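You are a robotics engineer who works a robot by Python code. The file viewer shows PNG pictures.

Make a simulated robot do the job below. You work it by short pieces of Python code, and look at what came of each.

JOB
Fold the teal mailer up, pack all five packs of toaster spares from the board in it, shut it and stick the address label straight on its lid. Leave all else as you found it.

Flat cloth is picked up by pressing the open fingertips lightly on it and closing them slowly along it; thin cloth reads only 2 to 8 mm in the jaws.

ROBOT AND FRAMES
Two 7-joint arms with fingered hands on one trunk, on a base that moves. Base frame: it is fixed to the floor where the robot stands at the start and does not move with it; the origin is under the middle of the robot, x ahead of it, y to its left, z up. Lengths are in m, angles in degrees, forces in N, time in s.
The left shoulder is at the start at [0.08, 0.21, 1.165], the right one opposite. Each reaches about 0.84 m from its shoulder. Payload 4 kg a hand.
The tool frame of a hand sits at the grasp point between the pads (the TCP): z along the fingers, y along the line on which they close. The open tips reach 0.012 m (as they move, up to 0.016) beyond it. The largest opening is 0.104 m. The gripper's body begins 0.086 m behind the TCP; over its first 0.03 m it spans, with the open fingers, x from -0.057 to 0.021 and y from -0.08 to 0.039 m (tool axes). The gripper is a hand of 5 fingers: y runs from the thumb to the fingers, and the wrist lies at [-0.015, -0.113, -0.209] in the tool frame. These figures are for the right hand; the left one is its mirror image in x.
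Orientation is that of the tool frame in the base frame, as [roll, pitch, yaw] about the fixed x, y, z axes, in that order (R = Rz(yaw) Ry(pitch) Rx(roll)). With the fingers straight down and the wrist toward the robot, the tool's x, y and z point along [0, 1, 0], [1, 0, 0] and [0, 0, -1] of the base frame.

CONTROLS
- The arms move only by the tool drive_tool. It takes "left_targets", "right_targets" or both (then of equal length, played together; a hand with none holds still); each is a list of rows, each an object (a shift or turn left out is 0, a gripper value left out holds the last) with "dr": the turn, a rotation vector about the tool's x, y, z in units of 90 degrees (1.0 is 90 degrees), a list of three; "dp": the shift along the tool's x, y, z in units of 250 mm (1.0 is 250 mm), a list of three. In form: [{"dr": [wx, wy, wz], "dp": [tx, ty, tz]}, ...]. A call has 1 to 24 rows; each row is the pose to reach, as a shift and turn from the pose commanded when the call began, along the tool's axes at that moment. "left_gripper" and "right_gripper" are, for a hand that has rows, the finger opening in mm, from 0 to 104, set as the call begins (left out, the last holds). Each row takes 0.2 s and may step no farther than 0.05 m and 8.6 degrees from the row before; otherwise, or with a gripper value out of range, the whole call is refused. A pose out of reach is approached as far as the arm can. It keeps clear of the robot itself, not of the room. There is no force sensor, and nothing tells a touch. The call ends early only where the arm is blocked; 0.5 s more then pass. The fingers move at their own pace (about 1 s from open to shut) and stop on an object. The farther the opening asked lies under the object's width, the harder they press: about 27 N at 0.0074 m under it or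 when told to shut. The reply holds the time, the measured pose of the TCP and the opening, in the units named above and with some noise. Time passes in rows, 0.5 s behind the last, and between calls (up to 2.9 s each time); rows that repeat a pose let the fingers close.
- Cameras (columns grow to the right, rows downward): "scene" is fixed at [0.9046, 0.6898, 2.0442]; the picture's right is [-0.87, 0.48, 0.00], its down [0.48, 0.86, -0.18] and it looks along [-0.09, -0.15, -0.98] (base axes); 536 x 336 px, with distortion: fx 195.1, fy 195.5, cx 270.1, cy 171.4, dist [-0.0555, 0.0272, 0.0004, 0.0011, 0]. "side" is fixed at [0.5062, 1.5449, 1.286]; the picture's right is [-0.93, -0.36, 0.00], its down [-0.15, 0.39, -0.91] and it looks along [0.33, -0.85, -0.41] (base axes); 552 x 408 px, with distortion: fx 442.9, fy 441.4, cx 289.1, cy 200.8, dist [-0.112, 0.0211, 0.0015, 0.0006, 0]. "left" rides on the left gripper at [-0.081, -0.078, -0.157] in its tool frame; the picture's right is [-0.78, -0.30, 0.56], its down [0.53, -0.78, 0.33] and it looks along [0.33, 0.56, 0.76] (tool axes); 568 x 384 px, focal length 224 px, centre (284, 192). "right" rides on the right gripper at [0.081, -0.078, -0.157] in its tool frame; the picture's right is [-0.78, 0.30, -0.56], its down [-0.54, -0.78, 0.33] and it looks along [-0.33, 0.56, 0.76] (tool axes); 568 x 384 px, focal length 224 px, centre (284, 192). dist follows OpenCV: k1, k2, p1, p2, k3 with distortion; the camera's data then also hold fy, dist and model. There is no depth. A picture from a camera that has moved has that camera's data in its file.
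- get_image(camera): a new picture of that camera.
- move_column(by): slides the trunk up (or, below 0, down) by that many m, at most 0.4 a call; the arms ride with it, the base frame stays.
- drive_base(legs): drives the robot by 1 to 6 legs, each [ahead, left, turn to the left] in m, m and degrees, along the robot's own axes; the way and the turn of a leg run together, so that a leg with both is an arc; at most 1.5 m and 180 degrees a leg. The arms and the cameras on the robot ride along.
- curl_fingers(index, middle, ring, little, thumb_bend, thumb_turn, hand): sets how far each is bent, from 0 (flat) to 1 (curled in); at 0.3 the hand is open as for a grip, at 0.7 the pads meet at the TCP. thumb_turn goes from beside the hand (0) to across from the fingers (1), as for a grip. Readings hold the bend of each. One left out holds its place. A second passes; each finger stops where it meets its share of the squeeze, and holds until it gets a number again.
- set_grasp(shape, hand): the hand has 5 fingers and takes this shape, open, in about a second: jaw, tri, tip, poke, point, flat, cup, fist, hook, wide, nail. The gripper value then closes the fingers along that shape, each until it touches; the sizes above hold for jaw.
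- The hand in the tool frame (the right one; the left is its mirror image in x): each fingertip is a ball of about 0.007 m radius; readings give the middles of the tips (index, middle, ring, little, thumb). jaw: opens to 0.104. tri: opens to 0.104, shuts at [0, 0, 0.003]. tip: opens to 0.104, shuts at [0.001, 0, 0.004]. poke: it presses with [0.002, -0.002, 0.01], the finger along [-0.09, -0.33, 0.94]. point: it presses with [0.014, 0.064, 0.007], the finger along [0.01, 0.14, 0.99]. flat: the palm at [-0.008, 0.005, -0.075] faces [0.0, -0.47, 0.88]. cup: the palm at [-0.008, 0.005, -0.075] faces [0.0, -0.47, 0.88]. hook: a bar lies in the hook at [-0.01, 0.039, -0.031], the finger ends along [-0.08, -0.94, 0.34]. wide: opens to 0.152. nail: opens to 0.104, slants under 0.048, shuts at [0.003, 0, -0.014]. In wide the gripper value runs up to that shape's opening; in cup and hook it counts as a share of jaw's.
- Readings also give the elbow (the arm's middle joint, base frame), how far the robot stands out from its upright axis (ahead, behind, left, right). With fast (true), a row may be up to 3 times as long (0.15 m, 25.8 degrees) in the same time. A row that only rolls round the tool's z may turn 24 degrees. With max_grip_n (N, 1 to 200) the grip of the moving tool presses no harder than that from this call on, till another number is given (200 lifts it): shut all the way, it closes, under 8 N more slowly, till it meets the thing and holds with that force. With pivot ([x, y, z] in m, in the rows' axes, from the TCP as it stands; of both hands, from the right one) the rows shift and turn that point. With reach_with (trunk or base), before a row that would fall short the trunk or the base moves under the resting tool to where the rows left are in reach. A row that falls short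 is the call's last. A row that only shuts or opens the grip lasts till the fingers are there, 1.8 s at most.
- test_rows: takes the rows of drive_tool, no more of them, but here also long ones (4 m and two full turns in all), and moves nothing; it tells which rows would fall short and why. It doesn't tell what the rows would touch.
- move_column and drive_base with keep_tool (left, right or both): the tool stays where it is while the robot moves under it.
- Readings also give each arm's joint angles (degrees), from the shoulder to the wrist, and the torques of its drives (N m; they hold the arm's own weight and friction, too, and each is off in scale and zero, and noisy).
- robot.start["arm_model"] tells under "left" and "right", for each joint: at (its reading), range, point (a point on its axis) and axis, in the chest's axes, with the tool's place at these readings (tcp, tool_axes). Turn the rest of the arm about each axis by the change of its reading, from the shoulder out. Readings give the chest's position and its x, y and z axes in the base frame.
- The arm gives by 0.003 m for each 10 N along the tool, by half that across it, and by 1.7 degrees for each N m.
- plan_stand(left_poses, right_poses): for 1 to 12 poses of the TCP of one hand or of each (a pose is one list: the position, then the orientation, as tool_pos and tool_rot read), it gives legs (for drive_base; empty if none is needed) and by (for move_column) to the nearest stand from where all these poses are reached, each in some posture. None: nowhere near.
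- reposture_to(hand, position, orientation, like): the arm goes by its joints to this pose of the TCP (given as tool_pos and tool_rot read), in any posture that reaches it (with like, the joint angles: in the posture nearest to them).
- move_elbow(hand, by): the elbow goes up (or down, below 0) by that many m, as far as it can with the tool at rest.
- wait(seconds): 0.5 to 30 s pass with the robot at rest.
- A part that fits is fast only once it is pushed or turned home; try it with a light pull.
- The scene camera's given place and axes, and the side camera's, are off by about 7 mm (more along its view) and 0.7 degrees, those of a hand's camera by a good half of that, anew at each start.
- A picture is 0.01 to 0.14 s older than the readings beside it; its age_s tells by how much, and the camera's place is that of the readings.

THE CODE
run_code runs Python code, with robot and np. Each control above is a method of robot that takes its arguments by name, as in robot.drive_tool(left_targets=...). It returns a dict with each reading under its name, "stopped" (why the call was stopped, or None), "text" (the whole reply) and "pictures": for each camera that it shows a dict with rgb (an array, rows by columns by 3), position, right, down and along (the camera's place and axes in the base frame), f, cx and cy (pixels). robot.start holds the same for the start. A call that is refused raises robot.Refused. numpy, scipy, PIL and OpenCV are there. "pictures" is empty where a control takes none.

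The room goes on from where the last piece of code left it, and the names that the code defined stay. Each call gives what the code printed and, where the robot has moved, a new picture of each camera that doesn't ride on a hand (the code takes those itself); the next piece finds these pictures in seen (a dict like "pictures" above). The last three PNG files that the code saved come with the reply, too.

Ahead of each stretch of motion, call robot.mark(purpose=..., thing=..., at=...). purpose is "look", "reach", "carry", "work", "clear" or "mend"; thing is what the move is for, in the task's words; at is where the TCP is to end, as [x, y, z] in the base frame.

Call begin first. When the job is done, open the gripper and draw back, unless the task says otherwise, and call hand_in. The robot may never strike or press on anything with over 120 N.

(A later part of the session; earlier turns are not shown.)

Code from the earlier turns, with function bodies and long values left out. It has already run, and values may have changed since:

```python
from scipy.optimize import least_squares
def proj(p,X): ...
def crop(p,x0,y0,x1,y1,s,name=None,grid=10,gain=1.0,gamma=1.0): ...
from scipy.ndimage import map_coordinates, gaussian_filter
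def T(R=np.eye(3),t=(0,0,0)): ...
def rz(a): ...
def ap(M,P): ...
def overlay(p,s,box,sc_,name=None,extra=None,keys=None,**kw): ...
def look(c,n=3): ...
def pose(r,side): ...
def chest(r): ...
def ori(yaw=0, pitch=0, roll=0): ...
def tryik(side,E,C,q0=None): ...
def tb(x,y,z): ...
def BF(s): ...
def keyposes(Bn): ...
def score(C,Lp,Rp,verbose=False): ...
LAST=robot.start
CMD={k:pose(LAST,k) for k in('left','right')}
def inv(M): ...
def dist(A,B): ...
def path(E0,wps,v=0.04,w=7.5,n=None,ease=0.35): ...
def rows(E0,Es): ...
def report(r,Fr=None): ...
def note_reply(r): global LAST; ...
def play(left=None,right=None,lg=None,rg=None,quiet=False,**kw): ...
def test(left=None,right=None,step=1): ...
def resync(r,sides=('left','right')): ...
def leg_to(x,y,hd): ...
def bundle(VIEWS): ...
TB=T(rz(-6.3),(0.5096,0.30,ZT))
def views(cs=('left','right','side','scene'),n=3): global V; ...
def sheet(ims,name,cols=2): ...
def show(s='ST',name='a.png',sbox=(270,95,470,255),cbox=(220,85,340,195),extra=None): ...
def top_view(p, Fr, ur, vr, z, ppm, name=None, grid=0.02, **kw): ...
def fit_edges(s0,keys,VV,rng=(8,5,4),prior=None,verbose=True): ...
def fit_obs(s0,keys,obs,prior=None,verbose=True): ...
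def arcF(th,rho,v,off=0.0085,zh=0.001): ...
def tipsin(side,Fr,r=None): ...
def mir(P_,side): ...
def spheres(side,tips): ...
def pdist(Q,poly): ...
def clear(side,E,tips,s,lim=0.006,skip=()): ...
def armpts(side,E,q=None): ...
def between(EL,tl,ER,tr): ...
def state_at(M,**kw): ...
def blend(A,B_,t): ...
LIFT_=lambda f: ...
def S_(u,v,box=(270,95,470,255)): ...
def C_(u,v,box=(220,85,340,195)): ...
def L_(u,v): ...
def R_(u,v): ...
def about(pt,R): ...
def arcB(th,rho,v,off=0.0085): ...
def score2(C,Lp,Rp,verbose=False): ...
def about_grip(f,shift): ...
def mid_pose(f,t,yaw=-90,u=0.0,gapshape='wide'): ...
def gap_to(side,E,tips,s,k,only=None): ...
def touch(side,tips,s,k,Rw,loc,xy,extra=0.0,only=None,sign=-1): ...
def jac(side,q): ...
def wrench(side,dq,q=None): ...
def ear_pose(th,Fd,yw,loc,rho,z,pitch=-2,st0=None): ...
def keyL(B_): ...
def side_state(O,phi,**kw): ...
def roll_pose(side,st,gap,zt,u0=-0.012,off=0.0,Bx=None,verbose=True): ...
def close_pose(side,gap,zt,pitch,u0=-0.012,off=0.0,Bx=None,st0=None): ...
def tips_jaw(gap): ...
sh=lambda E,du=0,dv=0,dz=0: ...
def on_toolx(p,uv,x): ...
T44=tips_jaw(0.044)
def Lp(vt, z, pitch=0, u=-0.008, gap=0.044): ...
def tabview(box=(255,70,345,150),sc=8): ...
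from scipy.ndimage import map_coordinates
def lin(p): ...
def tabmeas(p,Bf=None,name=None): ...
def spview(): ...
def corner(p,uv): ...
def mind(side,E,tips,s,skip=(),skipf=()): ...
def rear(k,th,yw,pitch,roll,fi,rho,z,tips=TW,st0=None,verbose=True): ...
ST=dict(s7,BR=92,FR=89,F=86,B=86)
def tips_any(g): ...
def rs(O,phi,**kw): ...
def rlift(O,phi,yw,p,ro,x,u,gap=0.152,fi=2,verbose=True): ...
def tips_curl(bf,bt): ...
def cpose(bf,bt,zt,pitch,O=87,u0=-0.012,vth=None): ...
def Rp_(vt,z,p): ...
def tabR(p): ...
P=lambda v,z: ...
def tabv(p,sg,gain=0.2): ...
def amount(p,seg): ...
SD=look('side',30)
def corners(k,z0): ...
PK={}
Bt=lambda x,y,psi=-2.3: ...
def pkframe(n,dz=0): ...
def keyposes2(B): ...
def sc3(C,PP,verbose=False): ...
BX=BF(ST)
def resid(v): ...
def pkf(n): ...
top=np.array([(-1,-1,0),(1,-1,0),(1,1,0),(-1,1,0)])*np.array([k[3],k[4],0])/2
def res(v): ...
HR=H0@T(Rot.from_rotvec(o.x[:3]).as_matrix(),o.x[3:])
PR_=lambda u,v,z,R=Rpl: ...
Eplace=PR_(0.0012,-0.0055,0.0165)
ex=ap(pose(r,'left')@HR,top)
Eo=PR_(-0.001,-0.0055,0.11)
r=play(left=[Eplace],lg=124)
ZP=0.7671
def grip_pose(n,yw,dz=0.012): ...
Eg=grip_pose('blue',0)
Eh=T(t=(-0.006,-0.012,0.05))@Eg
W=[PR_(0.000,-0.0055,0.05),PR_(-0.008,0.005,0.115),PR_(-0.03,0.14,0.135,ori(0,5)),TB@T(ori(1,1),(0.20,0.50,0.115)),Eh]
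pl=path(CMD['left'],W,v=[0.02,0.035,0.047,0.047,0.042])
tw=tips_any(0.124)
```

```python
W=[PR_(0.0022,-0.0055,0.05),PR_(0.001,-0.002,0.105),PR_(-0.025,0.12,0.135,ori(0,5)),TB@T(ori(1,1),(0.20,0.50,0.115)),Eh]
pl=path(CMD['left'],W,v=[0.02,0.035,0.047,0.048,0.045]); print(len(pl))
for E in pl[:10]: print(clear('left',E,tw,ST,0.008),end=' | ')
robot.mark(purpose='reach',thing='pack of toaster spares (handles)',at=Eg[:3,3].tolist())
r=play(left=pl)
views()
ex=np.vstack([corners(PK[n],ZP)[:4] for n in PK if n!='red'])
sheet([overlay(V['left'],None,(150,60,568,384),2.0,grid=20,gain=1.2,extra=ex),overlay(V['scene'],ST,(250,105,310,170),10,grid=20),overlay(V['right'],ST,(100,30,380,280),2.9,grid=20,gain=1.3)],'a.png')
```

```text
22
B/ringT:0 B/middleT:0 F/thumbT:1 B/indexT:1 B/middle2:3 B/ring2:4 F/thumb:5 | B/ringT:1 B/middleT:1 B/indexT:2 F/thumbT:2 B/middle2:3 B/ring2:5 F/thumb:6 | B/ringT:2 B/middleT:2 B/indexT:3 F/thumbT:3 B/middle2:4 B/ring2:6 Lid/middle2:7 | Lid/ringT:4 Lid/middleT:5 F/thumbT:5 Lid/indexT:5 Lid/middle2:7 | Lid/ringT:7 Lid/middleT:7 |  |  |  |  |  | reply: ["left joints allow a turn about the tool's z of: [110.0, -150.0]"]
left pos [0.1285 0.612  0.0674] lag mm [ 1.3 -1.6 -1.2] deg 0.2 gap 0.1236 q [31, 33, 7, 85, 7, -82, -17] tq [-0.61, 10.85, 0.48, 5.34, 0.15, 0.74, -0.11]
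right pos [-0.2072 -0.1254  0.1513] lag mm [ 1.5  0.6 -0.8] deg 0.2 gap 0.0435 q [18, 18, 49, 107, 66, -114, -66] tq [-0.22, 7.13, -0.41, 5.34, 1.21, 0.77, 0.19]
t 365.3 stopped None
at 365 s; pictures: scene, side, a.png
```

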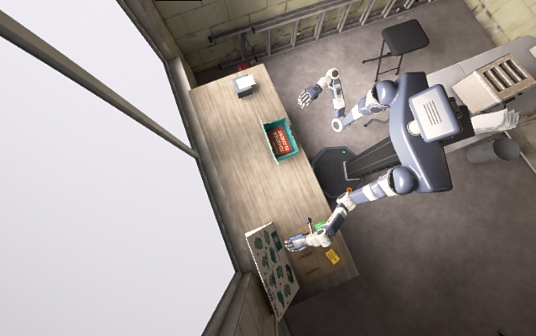

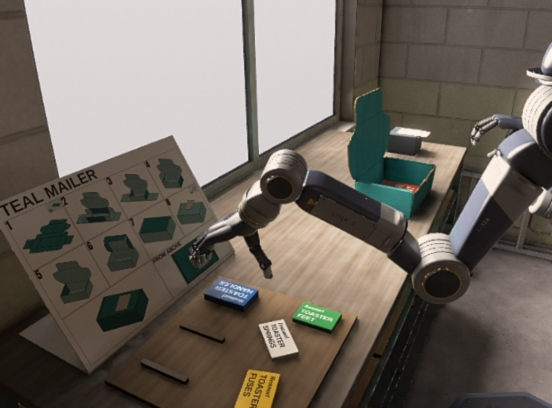

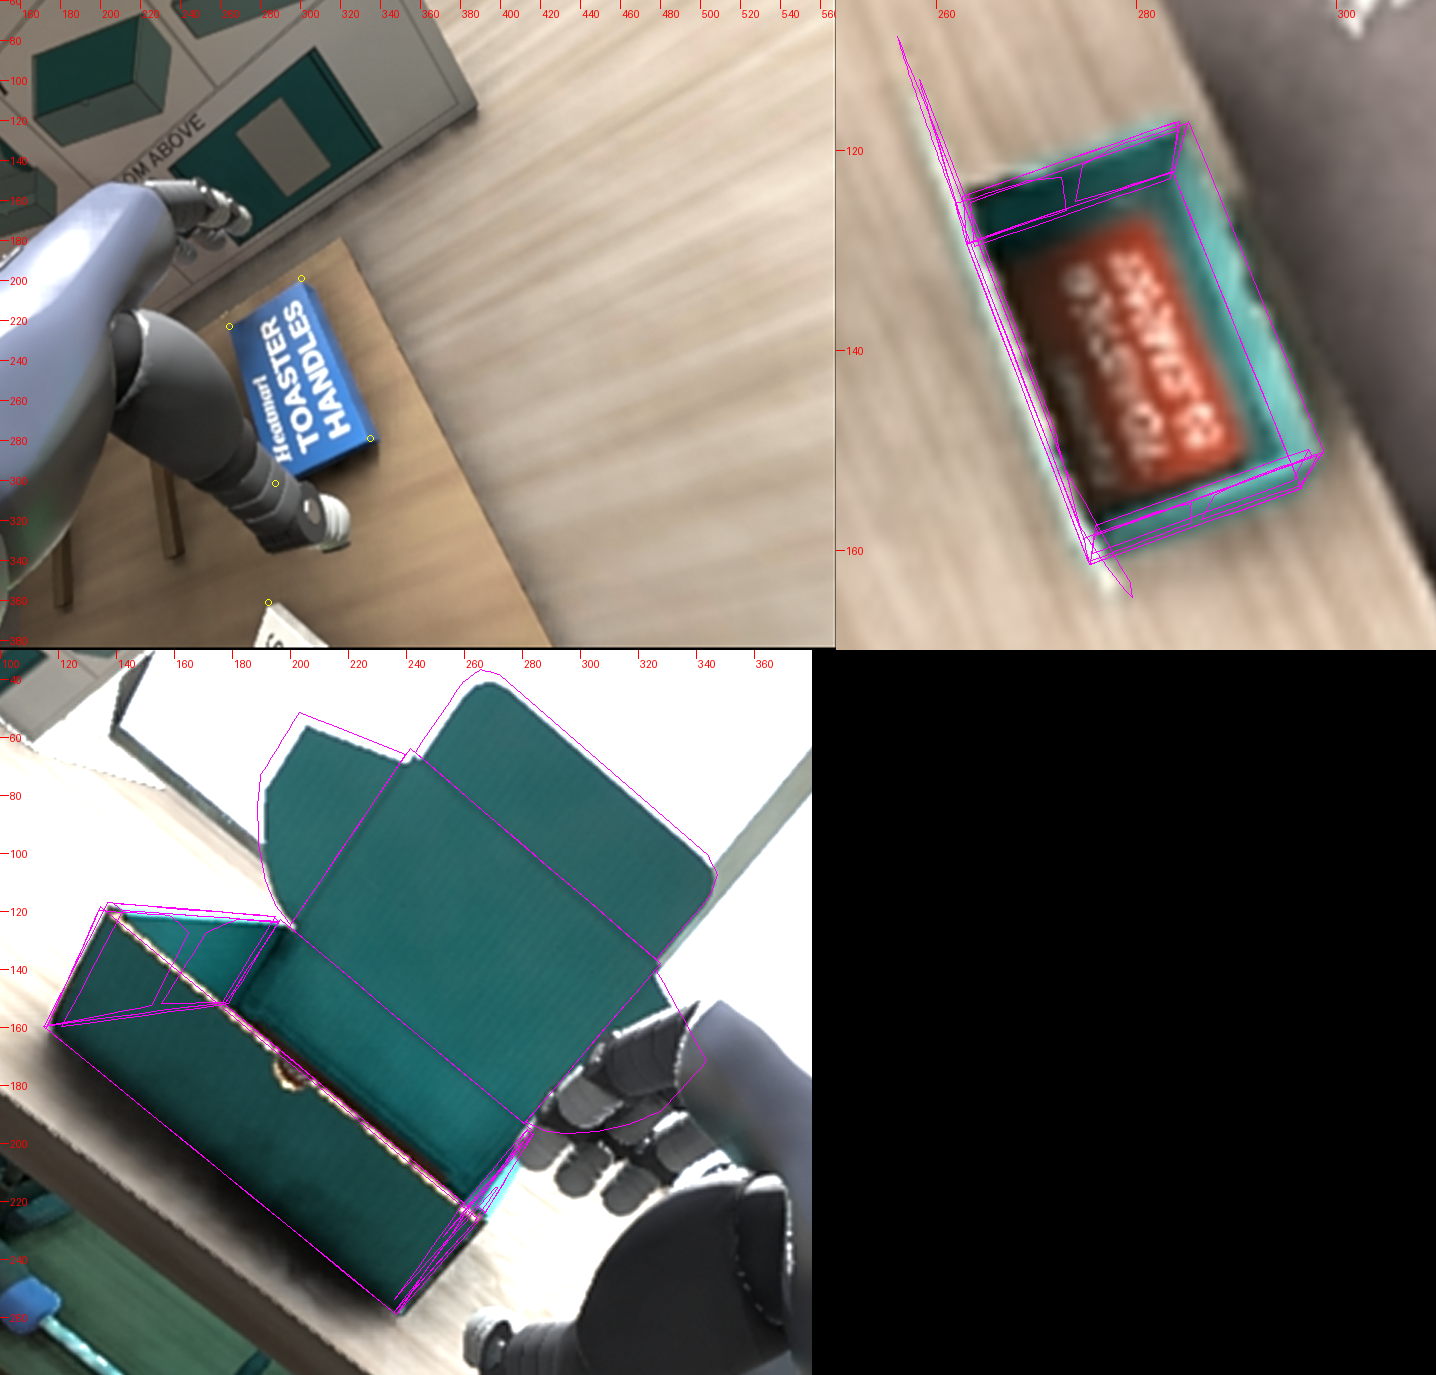

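```python
pl=path(CMD['left'],[T(t=(0,0,0.02))@Eg,Eg],v=[0.018,0.012])
r=play(left=pl,lg=108,quiet=True); print(tipsin('left',pkf('blue')).round(4).tolist())
r=play(left=[Eg],lg=75,max_grip_n=12)
print(tipsin('left',pkf('blue')).round(4).tolist())
views(('left',))
crop(V['left'],150,60,568,384,2.5,'a.png',grid=20,gain=1.2)
```

```text
reply: ["left joints allow a turn about the tool's z of: [90.0, -130.0]"]
[[0.0617, -0.0099, 0.7763], [0.064, 0.0082, 0.7752], [0.0643, 0.0245, 0.7793], [0.0605, 0.0393, 0.7983], [-0.0613, -0.0029, 0.7778]]
reply: ["left joints allow a turn about the tool's z of: [90.0, -130.0]"]
left pos [0.1315 0.6251 0.0179] lag mm [ 0.2 -1.2 -0.7] deg 0.2 gap 0.088 q [32, 30, 8, 79, 9, -74, -20] tq [-0.52, 9.89, 0.56, 4.36, -0.04, 0.16, -0.1]
right pos [-0.2074 -0.1255  0.1513] lag mm [ 1.3  0.6 -0.8] deg 0.2 gap 0.0435 q [18, 18, 49, 107, 66, -114, -66] tq [-0.43, 7.23, -0.46, 5.11, 1.13, 0.86, 0.17]
t 367.4 stopped None
[[0.051, -0.0116, 0.7745], [0.0567, 0.0063, 0.7746], [0.0511, 0.0236, 0.7781], [0.0481, 0.0367, 0.7936], [-0.0503, -0.0059, 0.7756]]
at 367 s; pictures: scene, side, a.png
```

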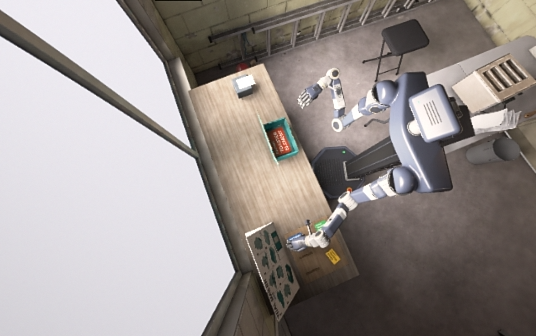

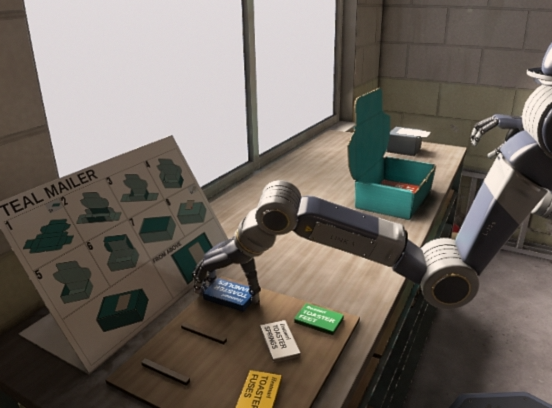

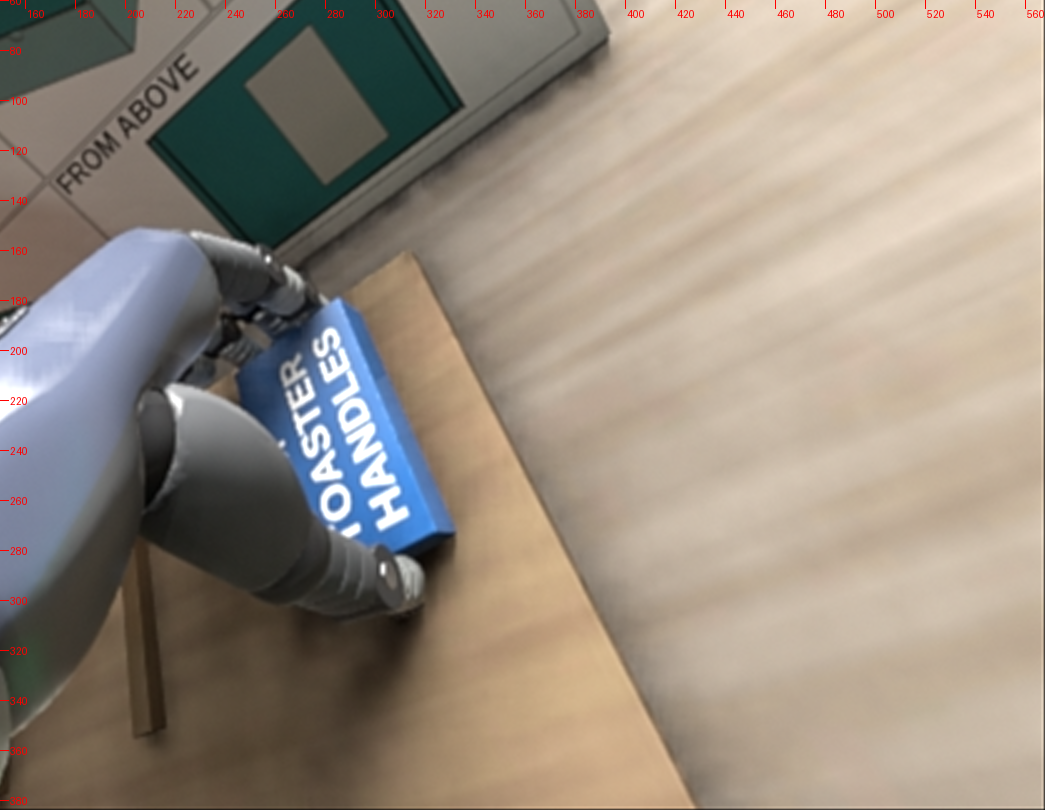

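```python
def place_pose(u,v,z,yw=-90): return BX@T(ori(yw),(u,v,z))@T(t=(-0.004,0.0005,0))
def carry_path(Eg,Ep,yw0,yw1):
    c0=ap(inv(BX),Eg[:3,3])[0]; c1=ap(inv(BX),Ep[:3,3])[0]; y0=yw0
    W=[T(t=(0,-0.003,0.03))@Eg,
       BX@T(ori(y0+(yw1-y0)*0.22),(c0[0]+(-0.03-c0[0])*0.3,c0[1]-0.11,0.10)),
       BX@T(ori(y0+(yw1-y0)*0.8),(-0.02,0.25,0.13)),
       BX@T(ori(yw1),(c1[0]-0.006,c1[1]+0.03,0.12)),
       BX@T(ori(yw1),(c1[0],c1[1],0.075)),Ep]
    return path(Eg,W,v=[0.018,0.045,0.048,0.047,0.03,0.016],w=8)
Ep=place_pose(0.004,0.038,0.0127+0.012+0.001)
yw0=PK['blue'][2]-ST['yaw']
pl=carry_path(Eg,Ep,yw0,-90); print(len(pl))
tl=mir(np.array(LAST['left_fingertips']),'left')
HB=inv(Eg)@pkf('blue')@T(t=(0,0,ZP)); cb_=np.array([(x,y,z) for x in(-.046,.046) for y in(-.028,.028) for z in(0,)])
for E in pl[-12:]:
    c=ap(inv(BX)@E@HB,cb_); print(ap(inv(BX),E[:3,3])[0].round(3),'z %.3f v %.3f..%.3f'%(c[:,2].min(),c[:,1].min(),c[:,1].max()),clear('left',E,tl,ST,0.015))
test(left=pl)
```

```text
26
[-0.019  0.225  0.13 ] z 0.118 v 0.175..0.279 
[-0.016  0.178  0.129] z 0.117 v 0.128..0.230 
[-0.013  0.13   0.126] z 0.114 v 0.082..0.181 
[-0.009  0.09   0.123] z 0.111 v 0.044..0.139 
[-0.006  0.065  0.119] z 0.107 v 0.019..0.111 
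[-0.002  0.047  0.1  ] z 0.088 v 0.001..0.093 
[-0.     0.038  0.078] z 0.066 v -0.008..0.084 
[0.    0.038 0.063] z 0.051 v -0.008..0.084 
[0.    0.038 0.051] z 0.039 v -0.008..0.084 
[0.    0.038 0.04 ] z 0.028 v -0.008..0.084 
[0.    0.038 0.032] z 0.020 v -0.008..0.084 
[0.    0.038 0.026] z 0.014 v -0.008..0.084 base/indexT:12 base/middleT:12 base/thumbT:12 table/indexT:14 table/middleT:14 table/thumbT:15
left every row is in reach
left fingertips at the last pose, as now bent (base frame): [[0.634, 0.327, 0.782], [0.65, 0.319, 0.782], [0.668, 0.322, 0.786], [0.682, 0.322, 0.801], [0.654, 0.426, 0.783]]
at 367 s; pictures: scene, side
```

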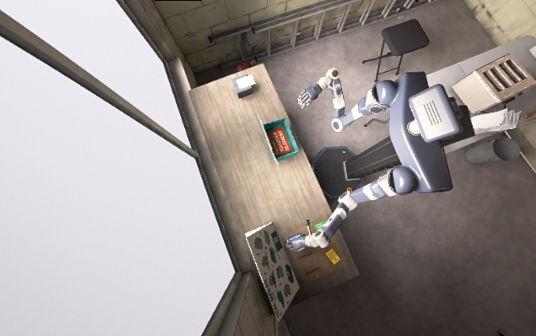

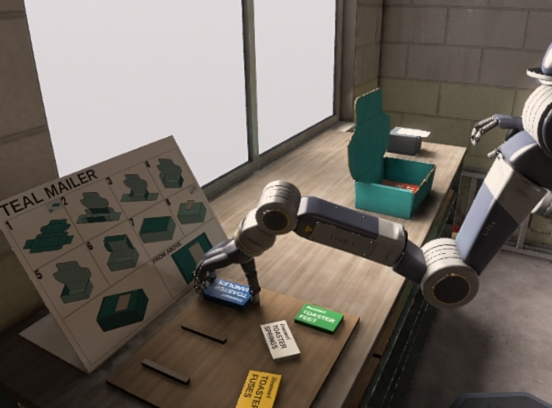

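```python
def carry_path(Eg,Ep,yw0,yw1,n=24):
    c0=ap(inv(BX),Eg[:3,3])[0]; c1=ap(inv(BX),Ep[:3,3])[0]; y0=yw0
    W=[T(t=(0,-0.003,0.03))@Eg,
       BX@T(ori(y0+(yw1-y0)*0.22),(c0[0]+(-0.03-c0[0])*0.3,c0[1]-0.11,0.10)),
       BX@T(ori(y0+(yw1-y0)*0.8),(-0.02,0.25,0.13)),
       BX@T(ori(yw1),(c1[0]-0.006,c1[1]+0.03,0.12)),
       BX@T(ori(yw1),(c1[0],c1[1],0.075)),Ep]
    return path(Eg,W,v=[0.02,0.046,0.046,0.046,0.036,0.02],w=8,n=n,ease=0.2)
pl=carry_path(Eg,Ep,yw0,-90); print(len(pl))
robot.mark(purpose='carry',thing='pack of toaster spares (handles)',at=Ep[:3,3].tolist())
r=play(left=pl)
print(tipsin('left',BX).round(4).tolist())
views()
sheet([crop(V['left'],100,0,500,384,2.0,grid=20,gain=1.3),crop(V['side'],90,260,380,408,2.8,grid=20,gain=1.3)],'a.png')
```

```text
24
reply: ["left joints allow a turn about the tool's z of: [40.0, -130.0]"]
left pos [-0.0007  0.0378  0.0255] lag mm [-0.7  0.3 -0.2] deg 0.1 gap 0.0867 q [-17, 49, -17, 51, 38, -71, -46] tq [-0.6, 14.25, 2.12, 5.7, 0.61, 0.56, -0.18]
right pos [-0.208  -0.1262  0.1501] lag mm [ 0.7 -0.1 -2. ] deg 0.3 gap 0.0435 q [18, 18, 49, 107, 66, -114, -66] tq [-0.28, 7.08, -0.26, 5.29, 1.2, 0.75, 0.19]
t 373.4 stopped None
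[[-0.0068, -0.0126, 0.0214], [0.0106, -0.0125, 0.0215], [0.0284, -0.0127, 0.0251], [0.0414, -0.0097, 0.0406], [-0.0014, 0.0865, 0.0221]]
at 373 s; pictures: scene, side, a.png
```

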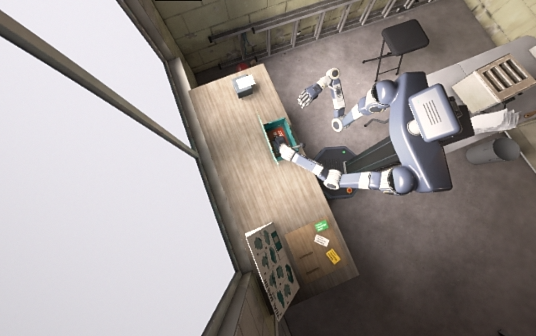

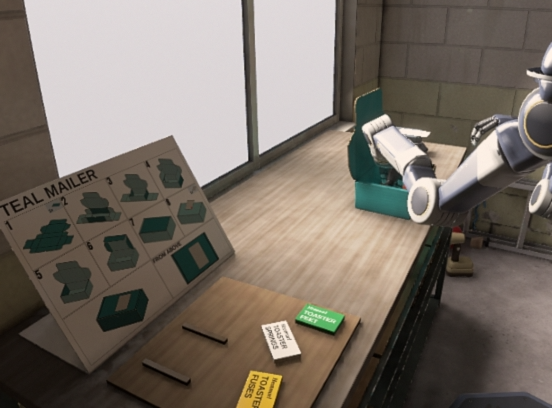

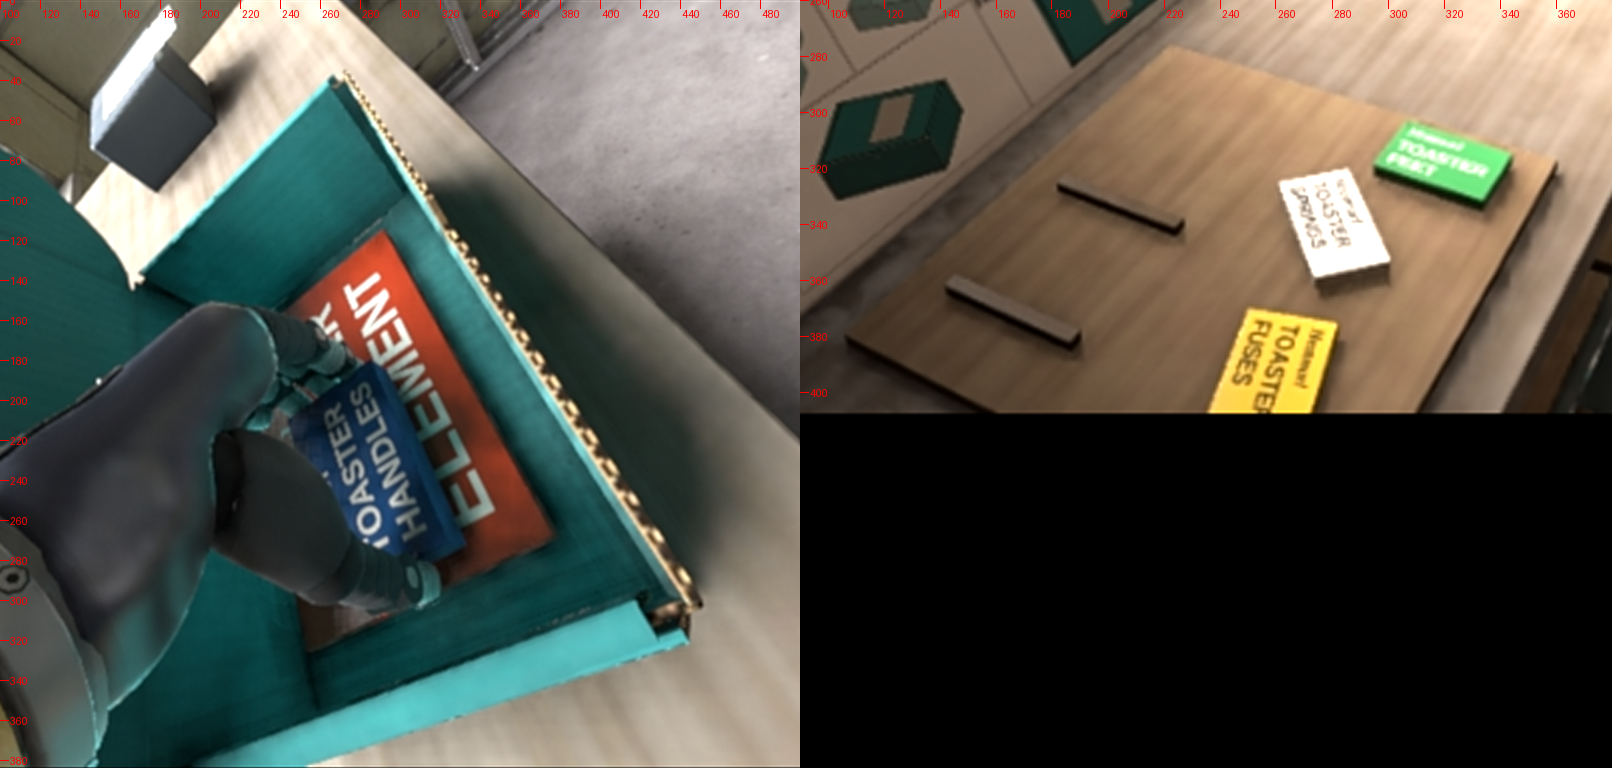

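```python
def remeasure(names,ref,new):
    out={}
    for n in names:
        k=PK[n]; H=k[5]; xs=np.linspace(-0.62,0.62,60)*k[3]; ys=np.linspace(-0.7,0.7,40)*k[4]
        X,Y=np.meshgrid(xs,ys); loc=np.c_[X.ravel(),Y.ravel(),np.zeros(X.size)]
        def samp(p,v):
            uv=proj(p,ap(T(rz(k[2]+v[2]),(k[0]+v[0]/1000,k[1]+v[1]/1000,ZP+H)),loc)); return uv
        uv0=samp(ref,np.zeros(3)); ok=(uv0[:,1]<ref['avg'].shape[0]-8)
        get=lambda p,uv:np.stack([map_coordinates(gaussian_filter(p['avg'][...,c],0.8),[uv[:,1],uv[:,0]],order=1,mode='nearest') for c in range(3)],-1)[ok]
        a=get(ref,uv0); a=a/a.mean()
        def res(v):
            b=get(new,samp(new,v)); return (b/b.mean()-a).ravel()
        o=least_squares(res,np.array([-3.,0,0]),diff_step=None,x_scale=1,jac='3-point'); out[n]=o.x; print(n,o.x.round(2),o.fun.std().round(3))
    return out
SD2=look('side',12)
dd=remeasure(['green','white','yellow'],SD,SD2)
for n in dd: PK[n][0]+=dd[n][0]/1000; PK[n][1]+=dd[n][1]/1000; PK[n][2]+=dd[n][2]
SD=SD2
ZP=0.7676
def grip_pose(n,yw,dz=0.0126): return pkf(n)@T(ori(yw,0.8),(0,0,ZP+dz))@T(t=(-0.003,0.0005,0))
def fetch_path(E0,Eh,yw0,yw1,n=22):
    c0=ap(inv(BX),E0[:3,3])[0]; c1=ap(inv(BX),Eh[:3,3])[0]
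    W=[BX@T(ori(yw0),(c0[0],c0[1],0.075)),BX@T(ori(yw0),(c0[0]-0.006,c0[1]+0.025,0.118)),BX@T(ori(yw0+(yw1-yw0)*0.2),(-0.02,0.25,0.13)),
       BX@T(ori(yw0+(yw1-yw0)*0.8),(c1[0]+(-0.03-c1[0])*0.3,c1[1]-0.13,0.10)),Eh]
    return path(E0,W,v=[0.025,0.04,0.047,0.047,0.045],w=8,n=n,ease=0.2)
Eg=grip_pose('yellow',90); Eh=T(t=(0,-0.008,0.04))@Eg
yw0=PK['yellow'][2]+90-ST['yaw']
pl=fetch_path(CMD['left'],Eh,-90,yw0); print(len(pl)); test(left=pl)
for E in pl[:9]: print(clear('left',E,tips_any(0.102),ST,0.012),end=' | ')
```

```text
green [-6.24  2.37 -1.02] 0.032
white [-5.06  1.67 -0.81] 0.035
yellow [-3.35  1.84 -0.92] 0.029
22
left every row is in reach
left fingertips at the last pose, as now bent (base frame): [[0.764, 1.133, 0.816], [0.762, 1.15, 0.816], [0.758, 1.167, 0.82], [0.754, 1.18, 0.835], [0.665, 1.122, 0.816]]
IL/thumbT:10 | IL/thumbT:10 | SL/thumbT:8 IL/thumbT:8 |  |  |  |  |  |  |
at 373 s; pictures: scene, side
```

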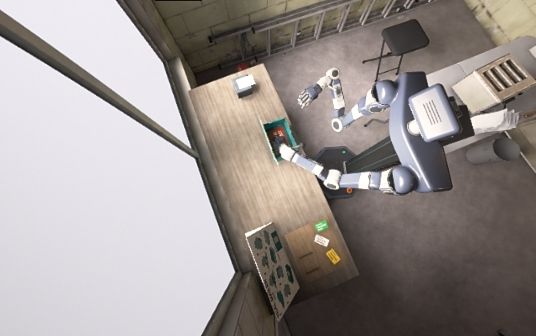

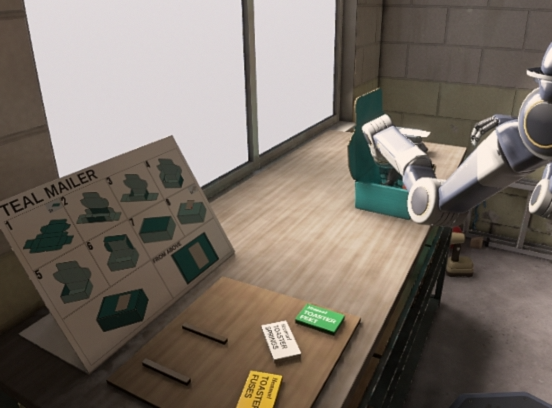

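```python
robot.mark(purpose='reach',thing='pack of toaster spares (fuses)',at=Eg[:3,3].tolist())
r=play(left=[CMD['left']]*2+pl,lg=102)
views()
ex=np.vstack([corners(PK[n],ZP)[:4] for n in ('green','white','yellow')])
sheet([overlay(V['left'],None,(200,100,568,384),2.4,grid=20,gain=1.2,extra=ex),crop(V['scene'],250,105,310,170,10,grid=20)],'a.png')
```

```text
reply: ["left joints allow a turn about the tool's z of: [160.0, -210.0]"]
left pos [-0.0444  0.7947  0.0596] lag mm [ 0.2  0.3 -0.1] deg 0.5 gap 0.0987 q [53, 26, 24, 95, 15, -91, -39] tq [-0.98, 8.83, 0.02, 5.31, 0.51, 0.71, -0.14]
right pos [-0.2072 -0.1257  0.1508] lag mm [ 1.6  0.3 -1.3] deg 0.1 gap 0.0435 q [18, 18, 49, 107, 66, -114, -66] tq [-0.3, 7.03, -0.58, 5.4, 1.22, 0.75, 0.18]
t 379.8 stopped None
at 380 s; pictures: scene, side, a.png
```

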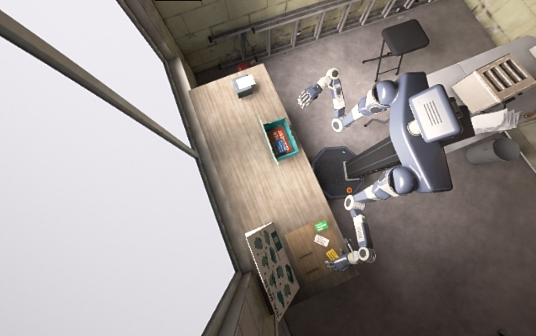

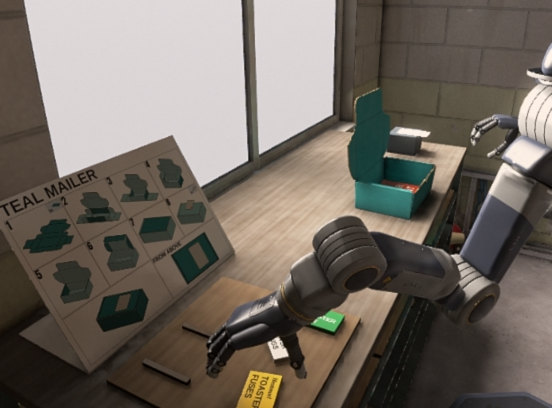

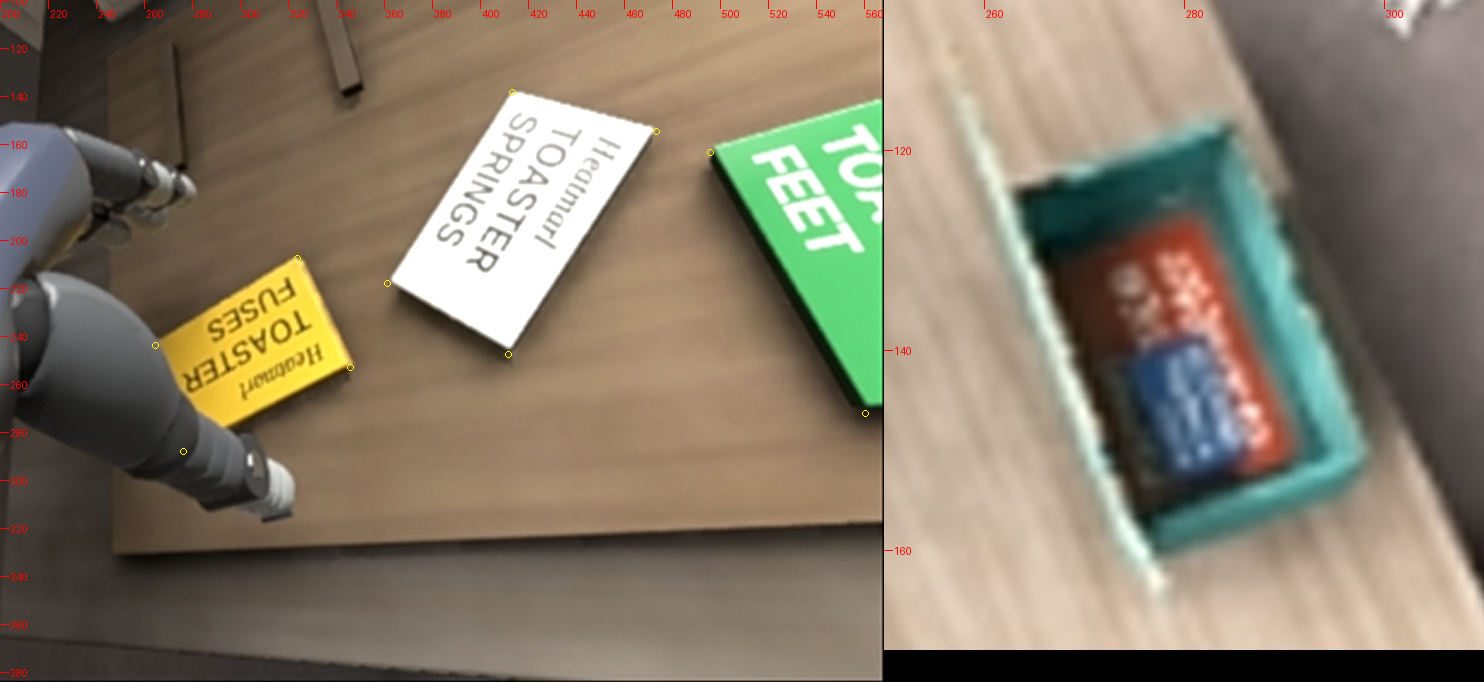

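```python
pl=path(CMD['left'],[T(t=(0,0,0.016))@Eg,Eg],v=[0.013,0.009])
r=play(left=pl,lg=64,quiet=True); print(tipsin('left',pkf('yellow')).round(4).tolist())
r=play(left=[Eg],lg=36,max_grip_n=10)
print(tipsin('left',pkf('yellow')).round(4).tolist())
views(('left','side'))
sheet([crop(V['left'],200,120,400,340,4,grid=20,gain=1.2),crop(V['side'],190,290,350,408,5,grid=20,gain=1.4)],'a.png')
```

```text
reply: ["left joints allow a turn about the tool's z of: [150.0, -210.0]"]
[[0.0088, 0.0427, 0.7769], [-0.0074, 0.0407, 0.7764], [-0.0233, 0.0411, 0.7804], [-0.0397, 0.043, 0.7927], [0.0029, -0.0343, 0.7773]]
reply: ["left joints allow a turn about the tool's z of: [150.0, -210.0]"]
left pos [-0.0447  0.8025  0.0198] lag mm [1.  0.1 0.1] deg 0.1 gap 0.0436 q [54, 23, 24, 91, 16, -84, -42] tq [-0.82, 8.32, 0.24, 4.32, 0.39, 0.35, -0.11]
right pos [-0.2074 -0.126   0.1508] lag mm [ 1.3  0.1 -1.3] deg 0.1 gap 0.0435 q [18, 18, 49, 107, 66, -114, -66] tq [-0.31, 7.3, -0.43, 5.17, 1.17, 0.8, 0.18]
t 382.6 stopped None
[[0.0091, 0.0301, 0.777], [-0.0074, 0.0299, 0.7766], [-0.0248, 0.0277, 0.7808], [-0.0388, 0.0272, 0.793], [0.0039, -0.0303, 0.7776]]
at 383 s; pictures: scene, side, a.png
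```

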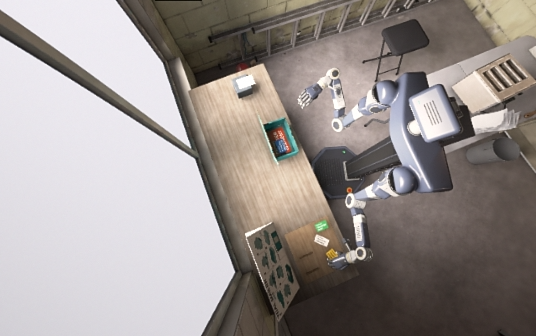

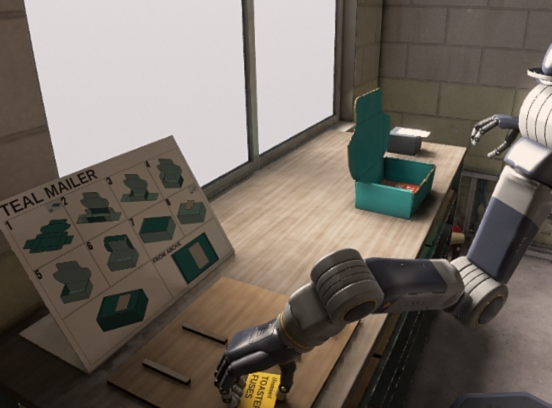

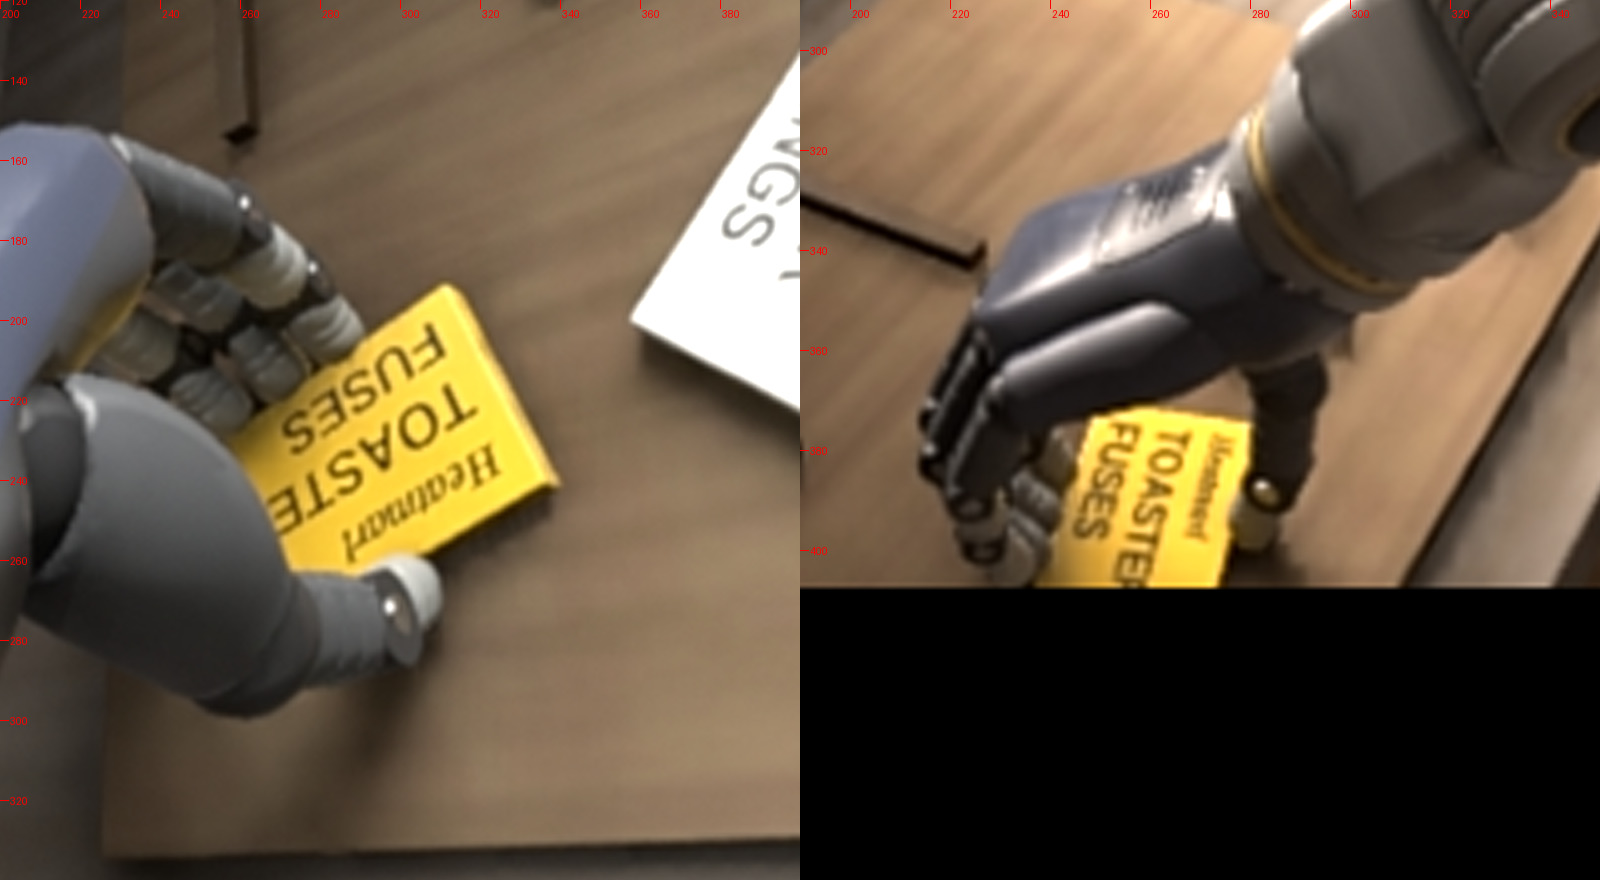

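```python
Eg2=T(t=(0,0,-0.0035))@Eg
Ep=place_pose(0.002,-0.055,0.0127+0.0105+0.001)
robot.mark(purpose='carry',thing='pack of toaster spares (fuses)',at=Ep[:3,3].tolist())
E1=T(t=(0,-0.002,0.025))@Eg
r=play(left=[Eg2,Eg2]+path(Eg2,[E1],v=0.011))
print(np.array(r['left_fingertips']).round(4).tolist())
views(('left','side'))
sheet([crop(V['left'],200,120,400,340,4,grid=20,gain=1.2),crop(V['side'],190,290,350,408,5,grid=20,gain=1.4)],'a.png')
```

```text
reply: ["left joints allow a turn about the tool's z of: [160.0, -210.0]"]
left pos [-0.0442  0.7993  0.0451] lag mm [ 1.3 -1.   0.4] deg 0.1 gap 0.0431 q [54, 25, 24, 93, 16, -88, -41] tq [-0.63, 8.58, -0.03, 5.38, 0.48, 0.56, -0.09]
right pos [-0.2072 -0.1256  0.1509] lag mm [ 1.6  0.4 -1.2] deg 0.1 gap 0.0435 q [18, 18, 49, 107, 66, -114, -66] tq [-0.35, 7.07, -0.49, 5.21, 1.23, 0.79, 0.2]
t 384.6 stopped None
[[-0.0067, 0.0292, 0.0042], [0.0106, 0.0283, 0.0041], [0.0272, 0.0251, 0.0003], [0.0412, 0.024, -0.0111], [-0.0007, -0.0319, 0.0023]]
at 385 s; pictures: scene, side, a.png
```

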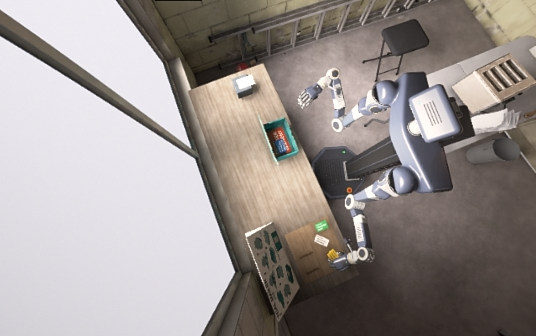

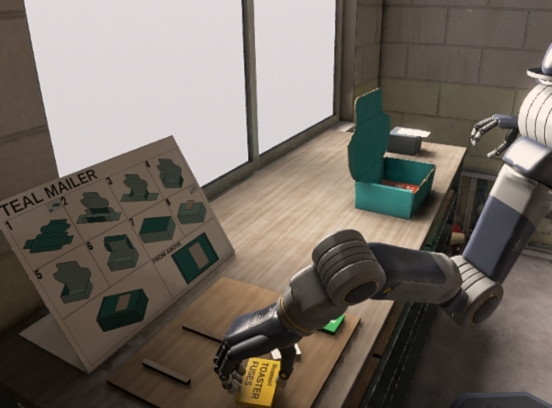

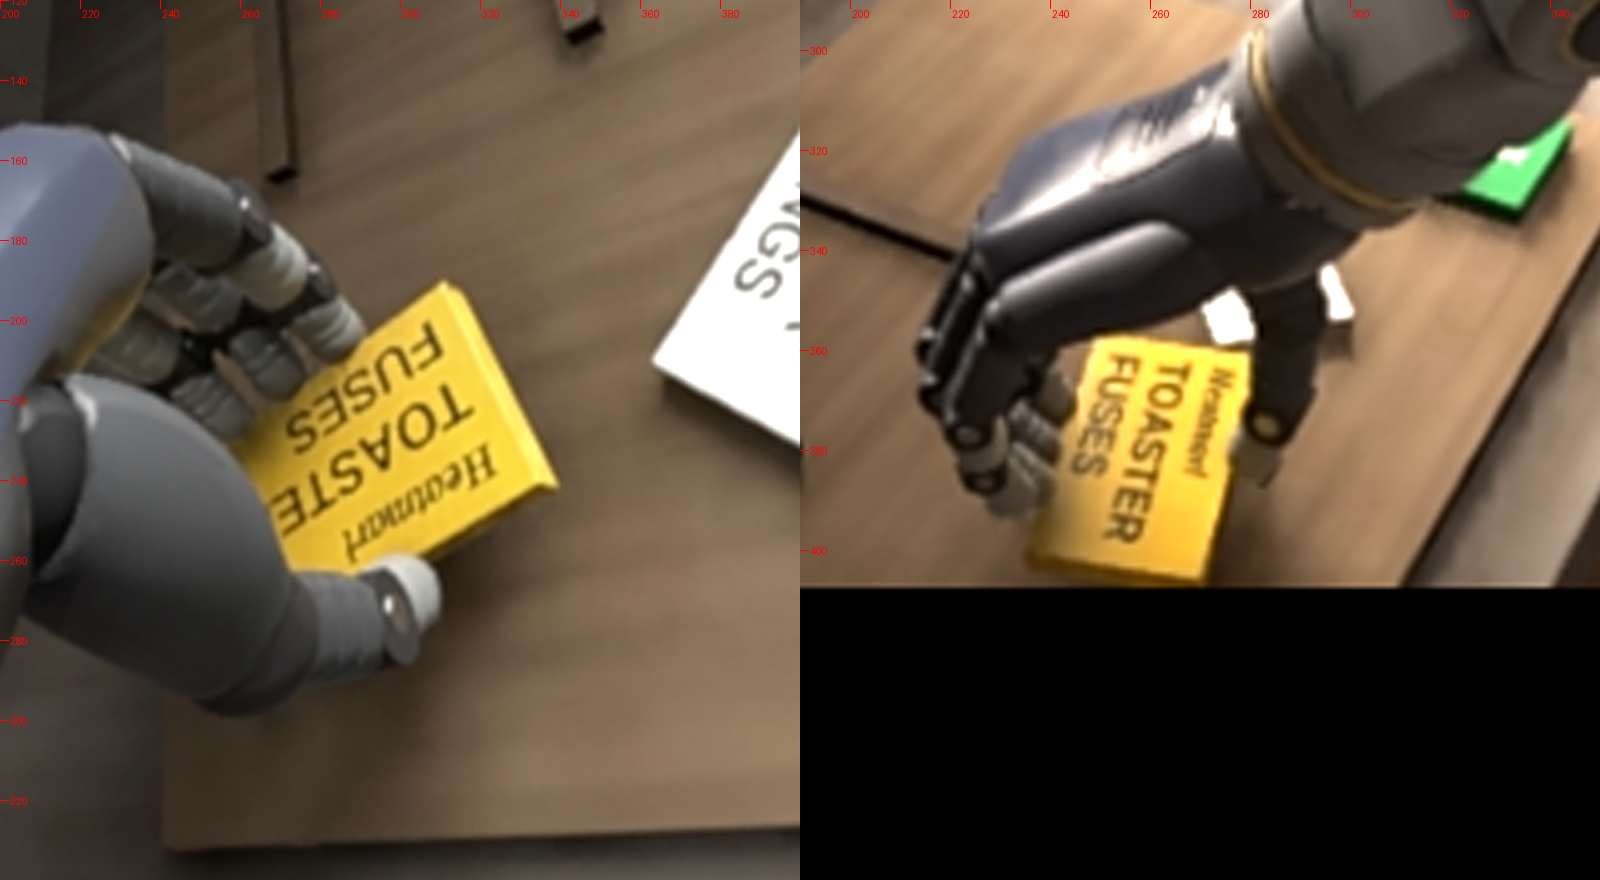

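```python
tl=mir(np.array(LAST['left_fingertips']),'left')
Ep=place_pose(0.0,-0.053,0.0255,0)
def carry_path(E0,Ep,yw0,yw1,n=24,lift=0.03):
    c0=ap(inv(BX),E0[:3,3])[0]; c1=ap(inv(BX),Ep[:3,3])[0]; y0=yw0
    W=([T(t=(0,-0.003,lift))@E0] if lift else [])+[
       BX@T(ori(y0+(yw1-y0)*0.22),(c0[0]+(-0.03-c0[0])*0.3,c0[1]-0.11,0.10)),
       BX@T(ori(y0+(yw1-y0)*0.8),(-0.02,0.25,0.13)),
       BX@T(ori(yw1),(c1[0]-0.006,c1[1]+0.04,0.12)),
       BX@T(ori(yw1),(c1[0],c1[1],0.075)),Ep]
    return path(E0,W,v=([0.02] if lift else [])+[0.046,0.046,0.046,0.04,0.024],w=8,n=n,ease=0.12)
pl=carry_path(CMD['left'],Ep,yw0,0,lift=0); print(len(pl)); test(left=pl)
for E in pl[-10:]: print(ap(inv(BX),E[:3,3])[0].round(3),clear('left',E,tips_jaw(0.06),ST,0.02))
print(between(Ep,tl,CMD['right'],T44),between(pl[-4],tl,CMD['right'],T44),armpts('left',Ep)[:2])
```

```text
24
left every row is in reach
left fingertips at the last pose, as now bent (base frame): [[0.662, 0.272, 0.782], [0.663, 0.289, 0.782], [0.663, 0.305, 0.786], [0.664, 0.32, 0.798], [0.602, 0.287, 0.783]]
[-0.017  0.181  0.13 ] 
[-0.015  0.134  0.129] 
[-0.014  0.087  0.127] 
[-0.011  0.045  0.125] 
[-0.008  0.007  0.123] 
[-0.004 -0.024  0.118] 
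[-0.    -0.052  0.09 ] Lid/middle1:19
[ 0.001 -0.057  0.064] Lid/middle1:17
[ 0.001 -0.057  0.043] Lid/middle1:15 B/middle1:15 B/middle2:20
[ 0.001 -0.057  0.025] base/middleT:11 base/indexT:12 base/thumbT:13 B/middle1:14 table/middleT:14 table/indexT:15 table/thumbT:15
L wrist - R middle1 53 mm L camera - R middle1 73 mm (array([-46.8344,  73.6874, -27.4847,   4.    , -10.0232, -64.4596,
        77.5965]), np.float64(0.003327396158801692))
at 385 s; pictures: scene, side
```

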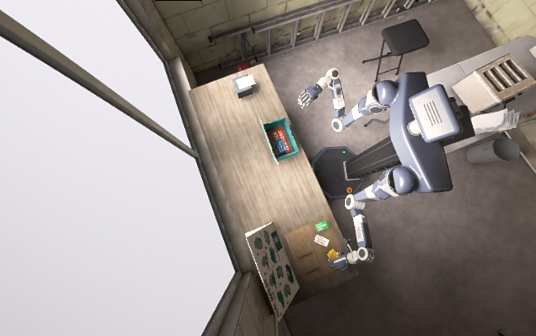

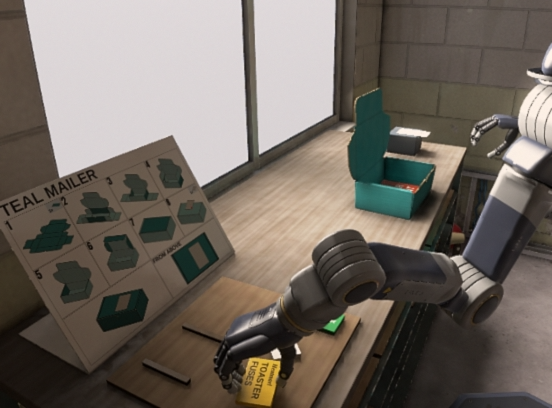

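```python
for rl in (-6,6):
    E=BX@T(ori(-3,0,rl),(-0.008,-0.056,0.029)); q,e,pts=armpts('left',E,[-41,53,-21,40,-26,-76,74]); print(rl,q.round(0),round(e,4),ap(inv(BX),pts[5])[0].round(3),clear('left',E,tips_jaw(0.06),ST,0.02))
```

```text
-6 [-43.  62. -16.  27. -18. -68.  73.] 0.0 [-0.119 -0.013  0.235] base/middleT:14 base/thumbT:16 base/ringT:16 base/indexT:16 table/middleT:16 table/thumbT:19 table/ringT:19
6 [-48.  74. -18.   4. -20. -67.  73.] 0.0098 [-0.126 -0.045  0.24 ] base/indexT:15 base/thumbT:16 base/middleT:16 table/indexT:17 table/thumbT:19 table/middleT:19
at 385 s; pictures: none, as the robot has not moved
```

```python
def carry2(E0,Ep,n=24,lift=0.03):
    c0=ap(inv(BX),E0[:3,3])[0]; c1=ap(inv(BX),Ep[:3,3])[0]
    Rt=lambda t:(inv(BX)@blend(E0,Ep,t))[:3,:3]
    W=([T(t=(0,-0.003,lift))@E0] if lift else [])+[
       BX@T(Rt(0.22),(c0[0]+(-0.03-c0[0])*0.3,c0[1]-0.11,0.10)),
       BX@T(Rt(0.8),(-0.02,0.25,0.13)),
       BX@T(Rt(1),(c1[0]-0.004,c1[1]+0.04,0.12)),
       BX@T(Rt(1),(c1[0],c1[1],0.078)),Ep]
    return path(E0,W,v=([0.02] if lift else [])+[0.046,0.046,0.046,0.04,0.022],w=8,n=n,ease=0.12)
Ep=BX@T(ori(-3,0,-6),(-0.008,-0.056,0.0292))
pl=carry2(CMD['left'],Ep,lift=0); print(len(pl)); print([ (round(mind('left',E,tl,ST)[0]*1000)) for E in pl[-11:]])
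robot.mark(purpose='carry',thing='pack of toaster spares (fuses)',at=Ep[:3,3].tolist())
r=play(left=pl)
print(tipsin('left',BX).round(4).tolist())
views()
sheet([crop(V['left'],100,0,500,384,2.0,grid=20,gain=1.3),crop(V['side'],90,260,380,408,2.8,grid=20,gain=1.3)],'a.png')
```

```text
24
[57, 33, 35, 34, 40, 38, 35, 30, 28, 26, 14]
reply: ["left joints allow a turn about the tool's z of: [100.0, -10.0]"]
left pos [-0.0072 -0.0588  0.031 ] lag mm [ 0.8 -2.8  1.8] deg 0.3 gap 0.0368 q [-43, 62, -20, 28, -16, -69, 74] tq [-0.52, 14.27, 0.64, 3.97, -0.54, 0.26, -0.11]
right pos [-0.2099 -0.1261  0.1522] lag mm [-1.2 -0.1  0.1] deg 0.1 gap 0.0435 q [18, 18, 49, 107, 66, -114, -66] tq [-0.5, 7.23, -0.46, 4.9, 1.14, 0.9, 0.16]
t 389.9 stopped None
[[0.0131, -0.0663, 0.0281], [0.0189, -0.0506, 0.0271], [0.0166, -0.0325, 0.0283], [0.0188, -0.0178, 0.0377], [-0.0326, -0.0588, 0.0291]]
at 390 s; pictures: scene, side, a.png
```

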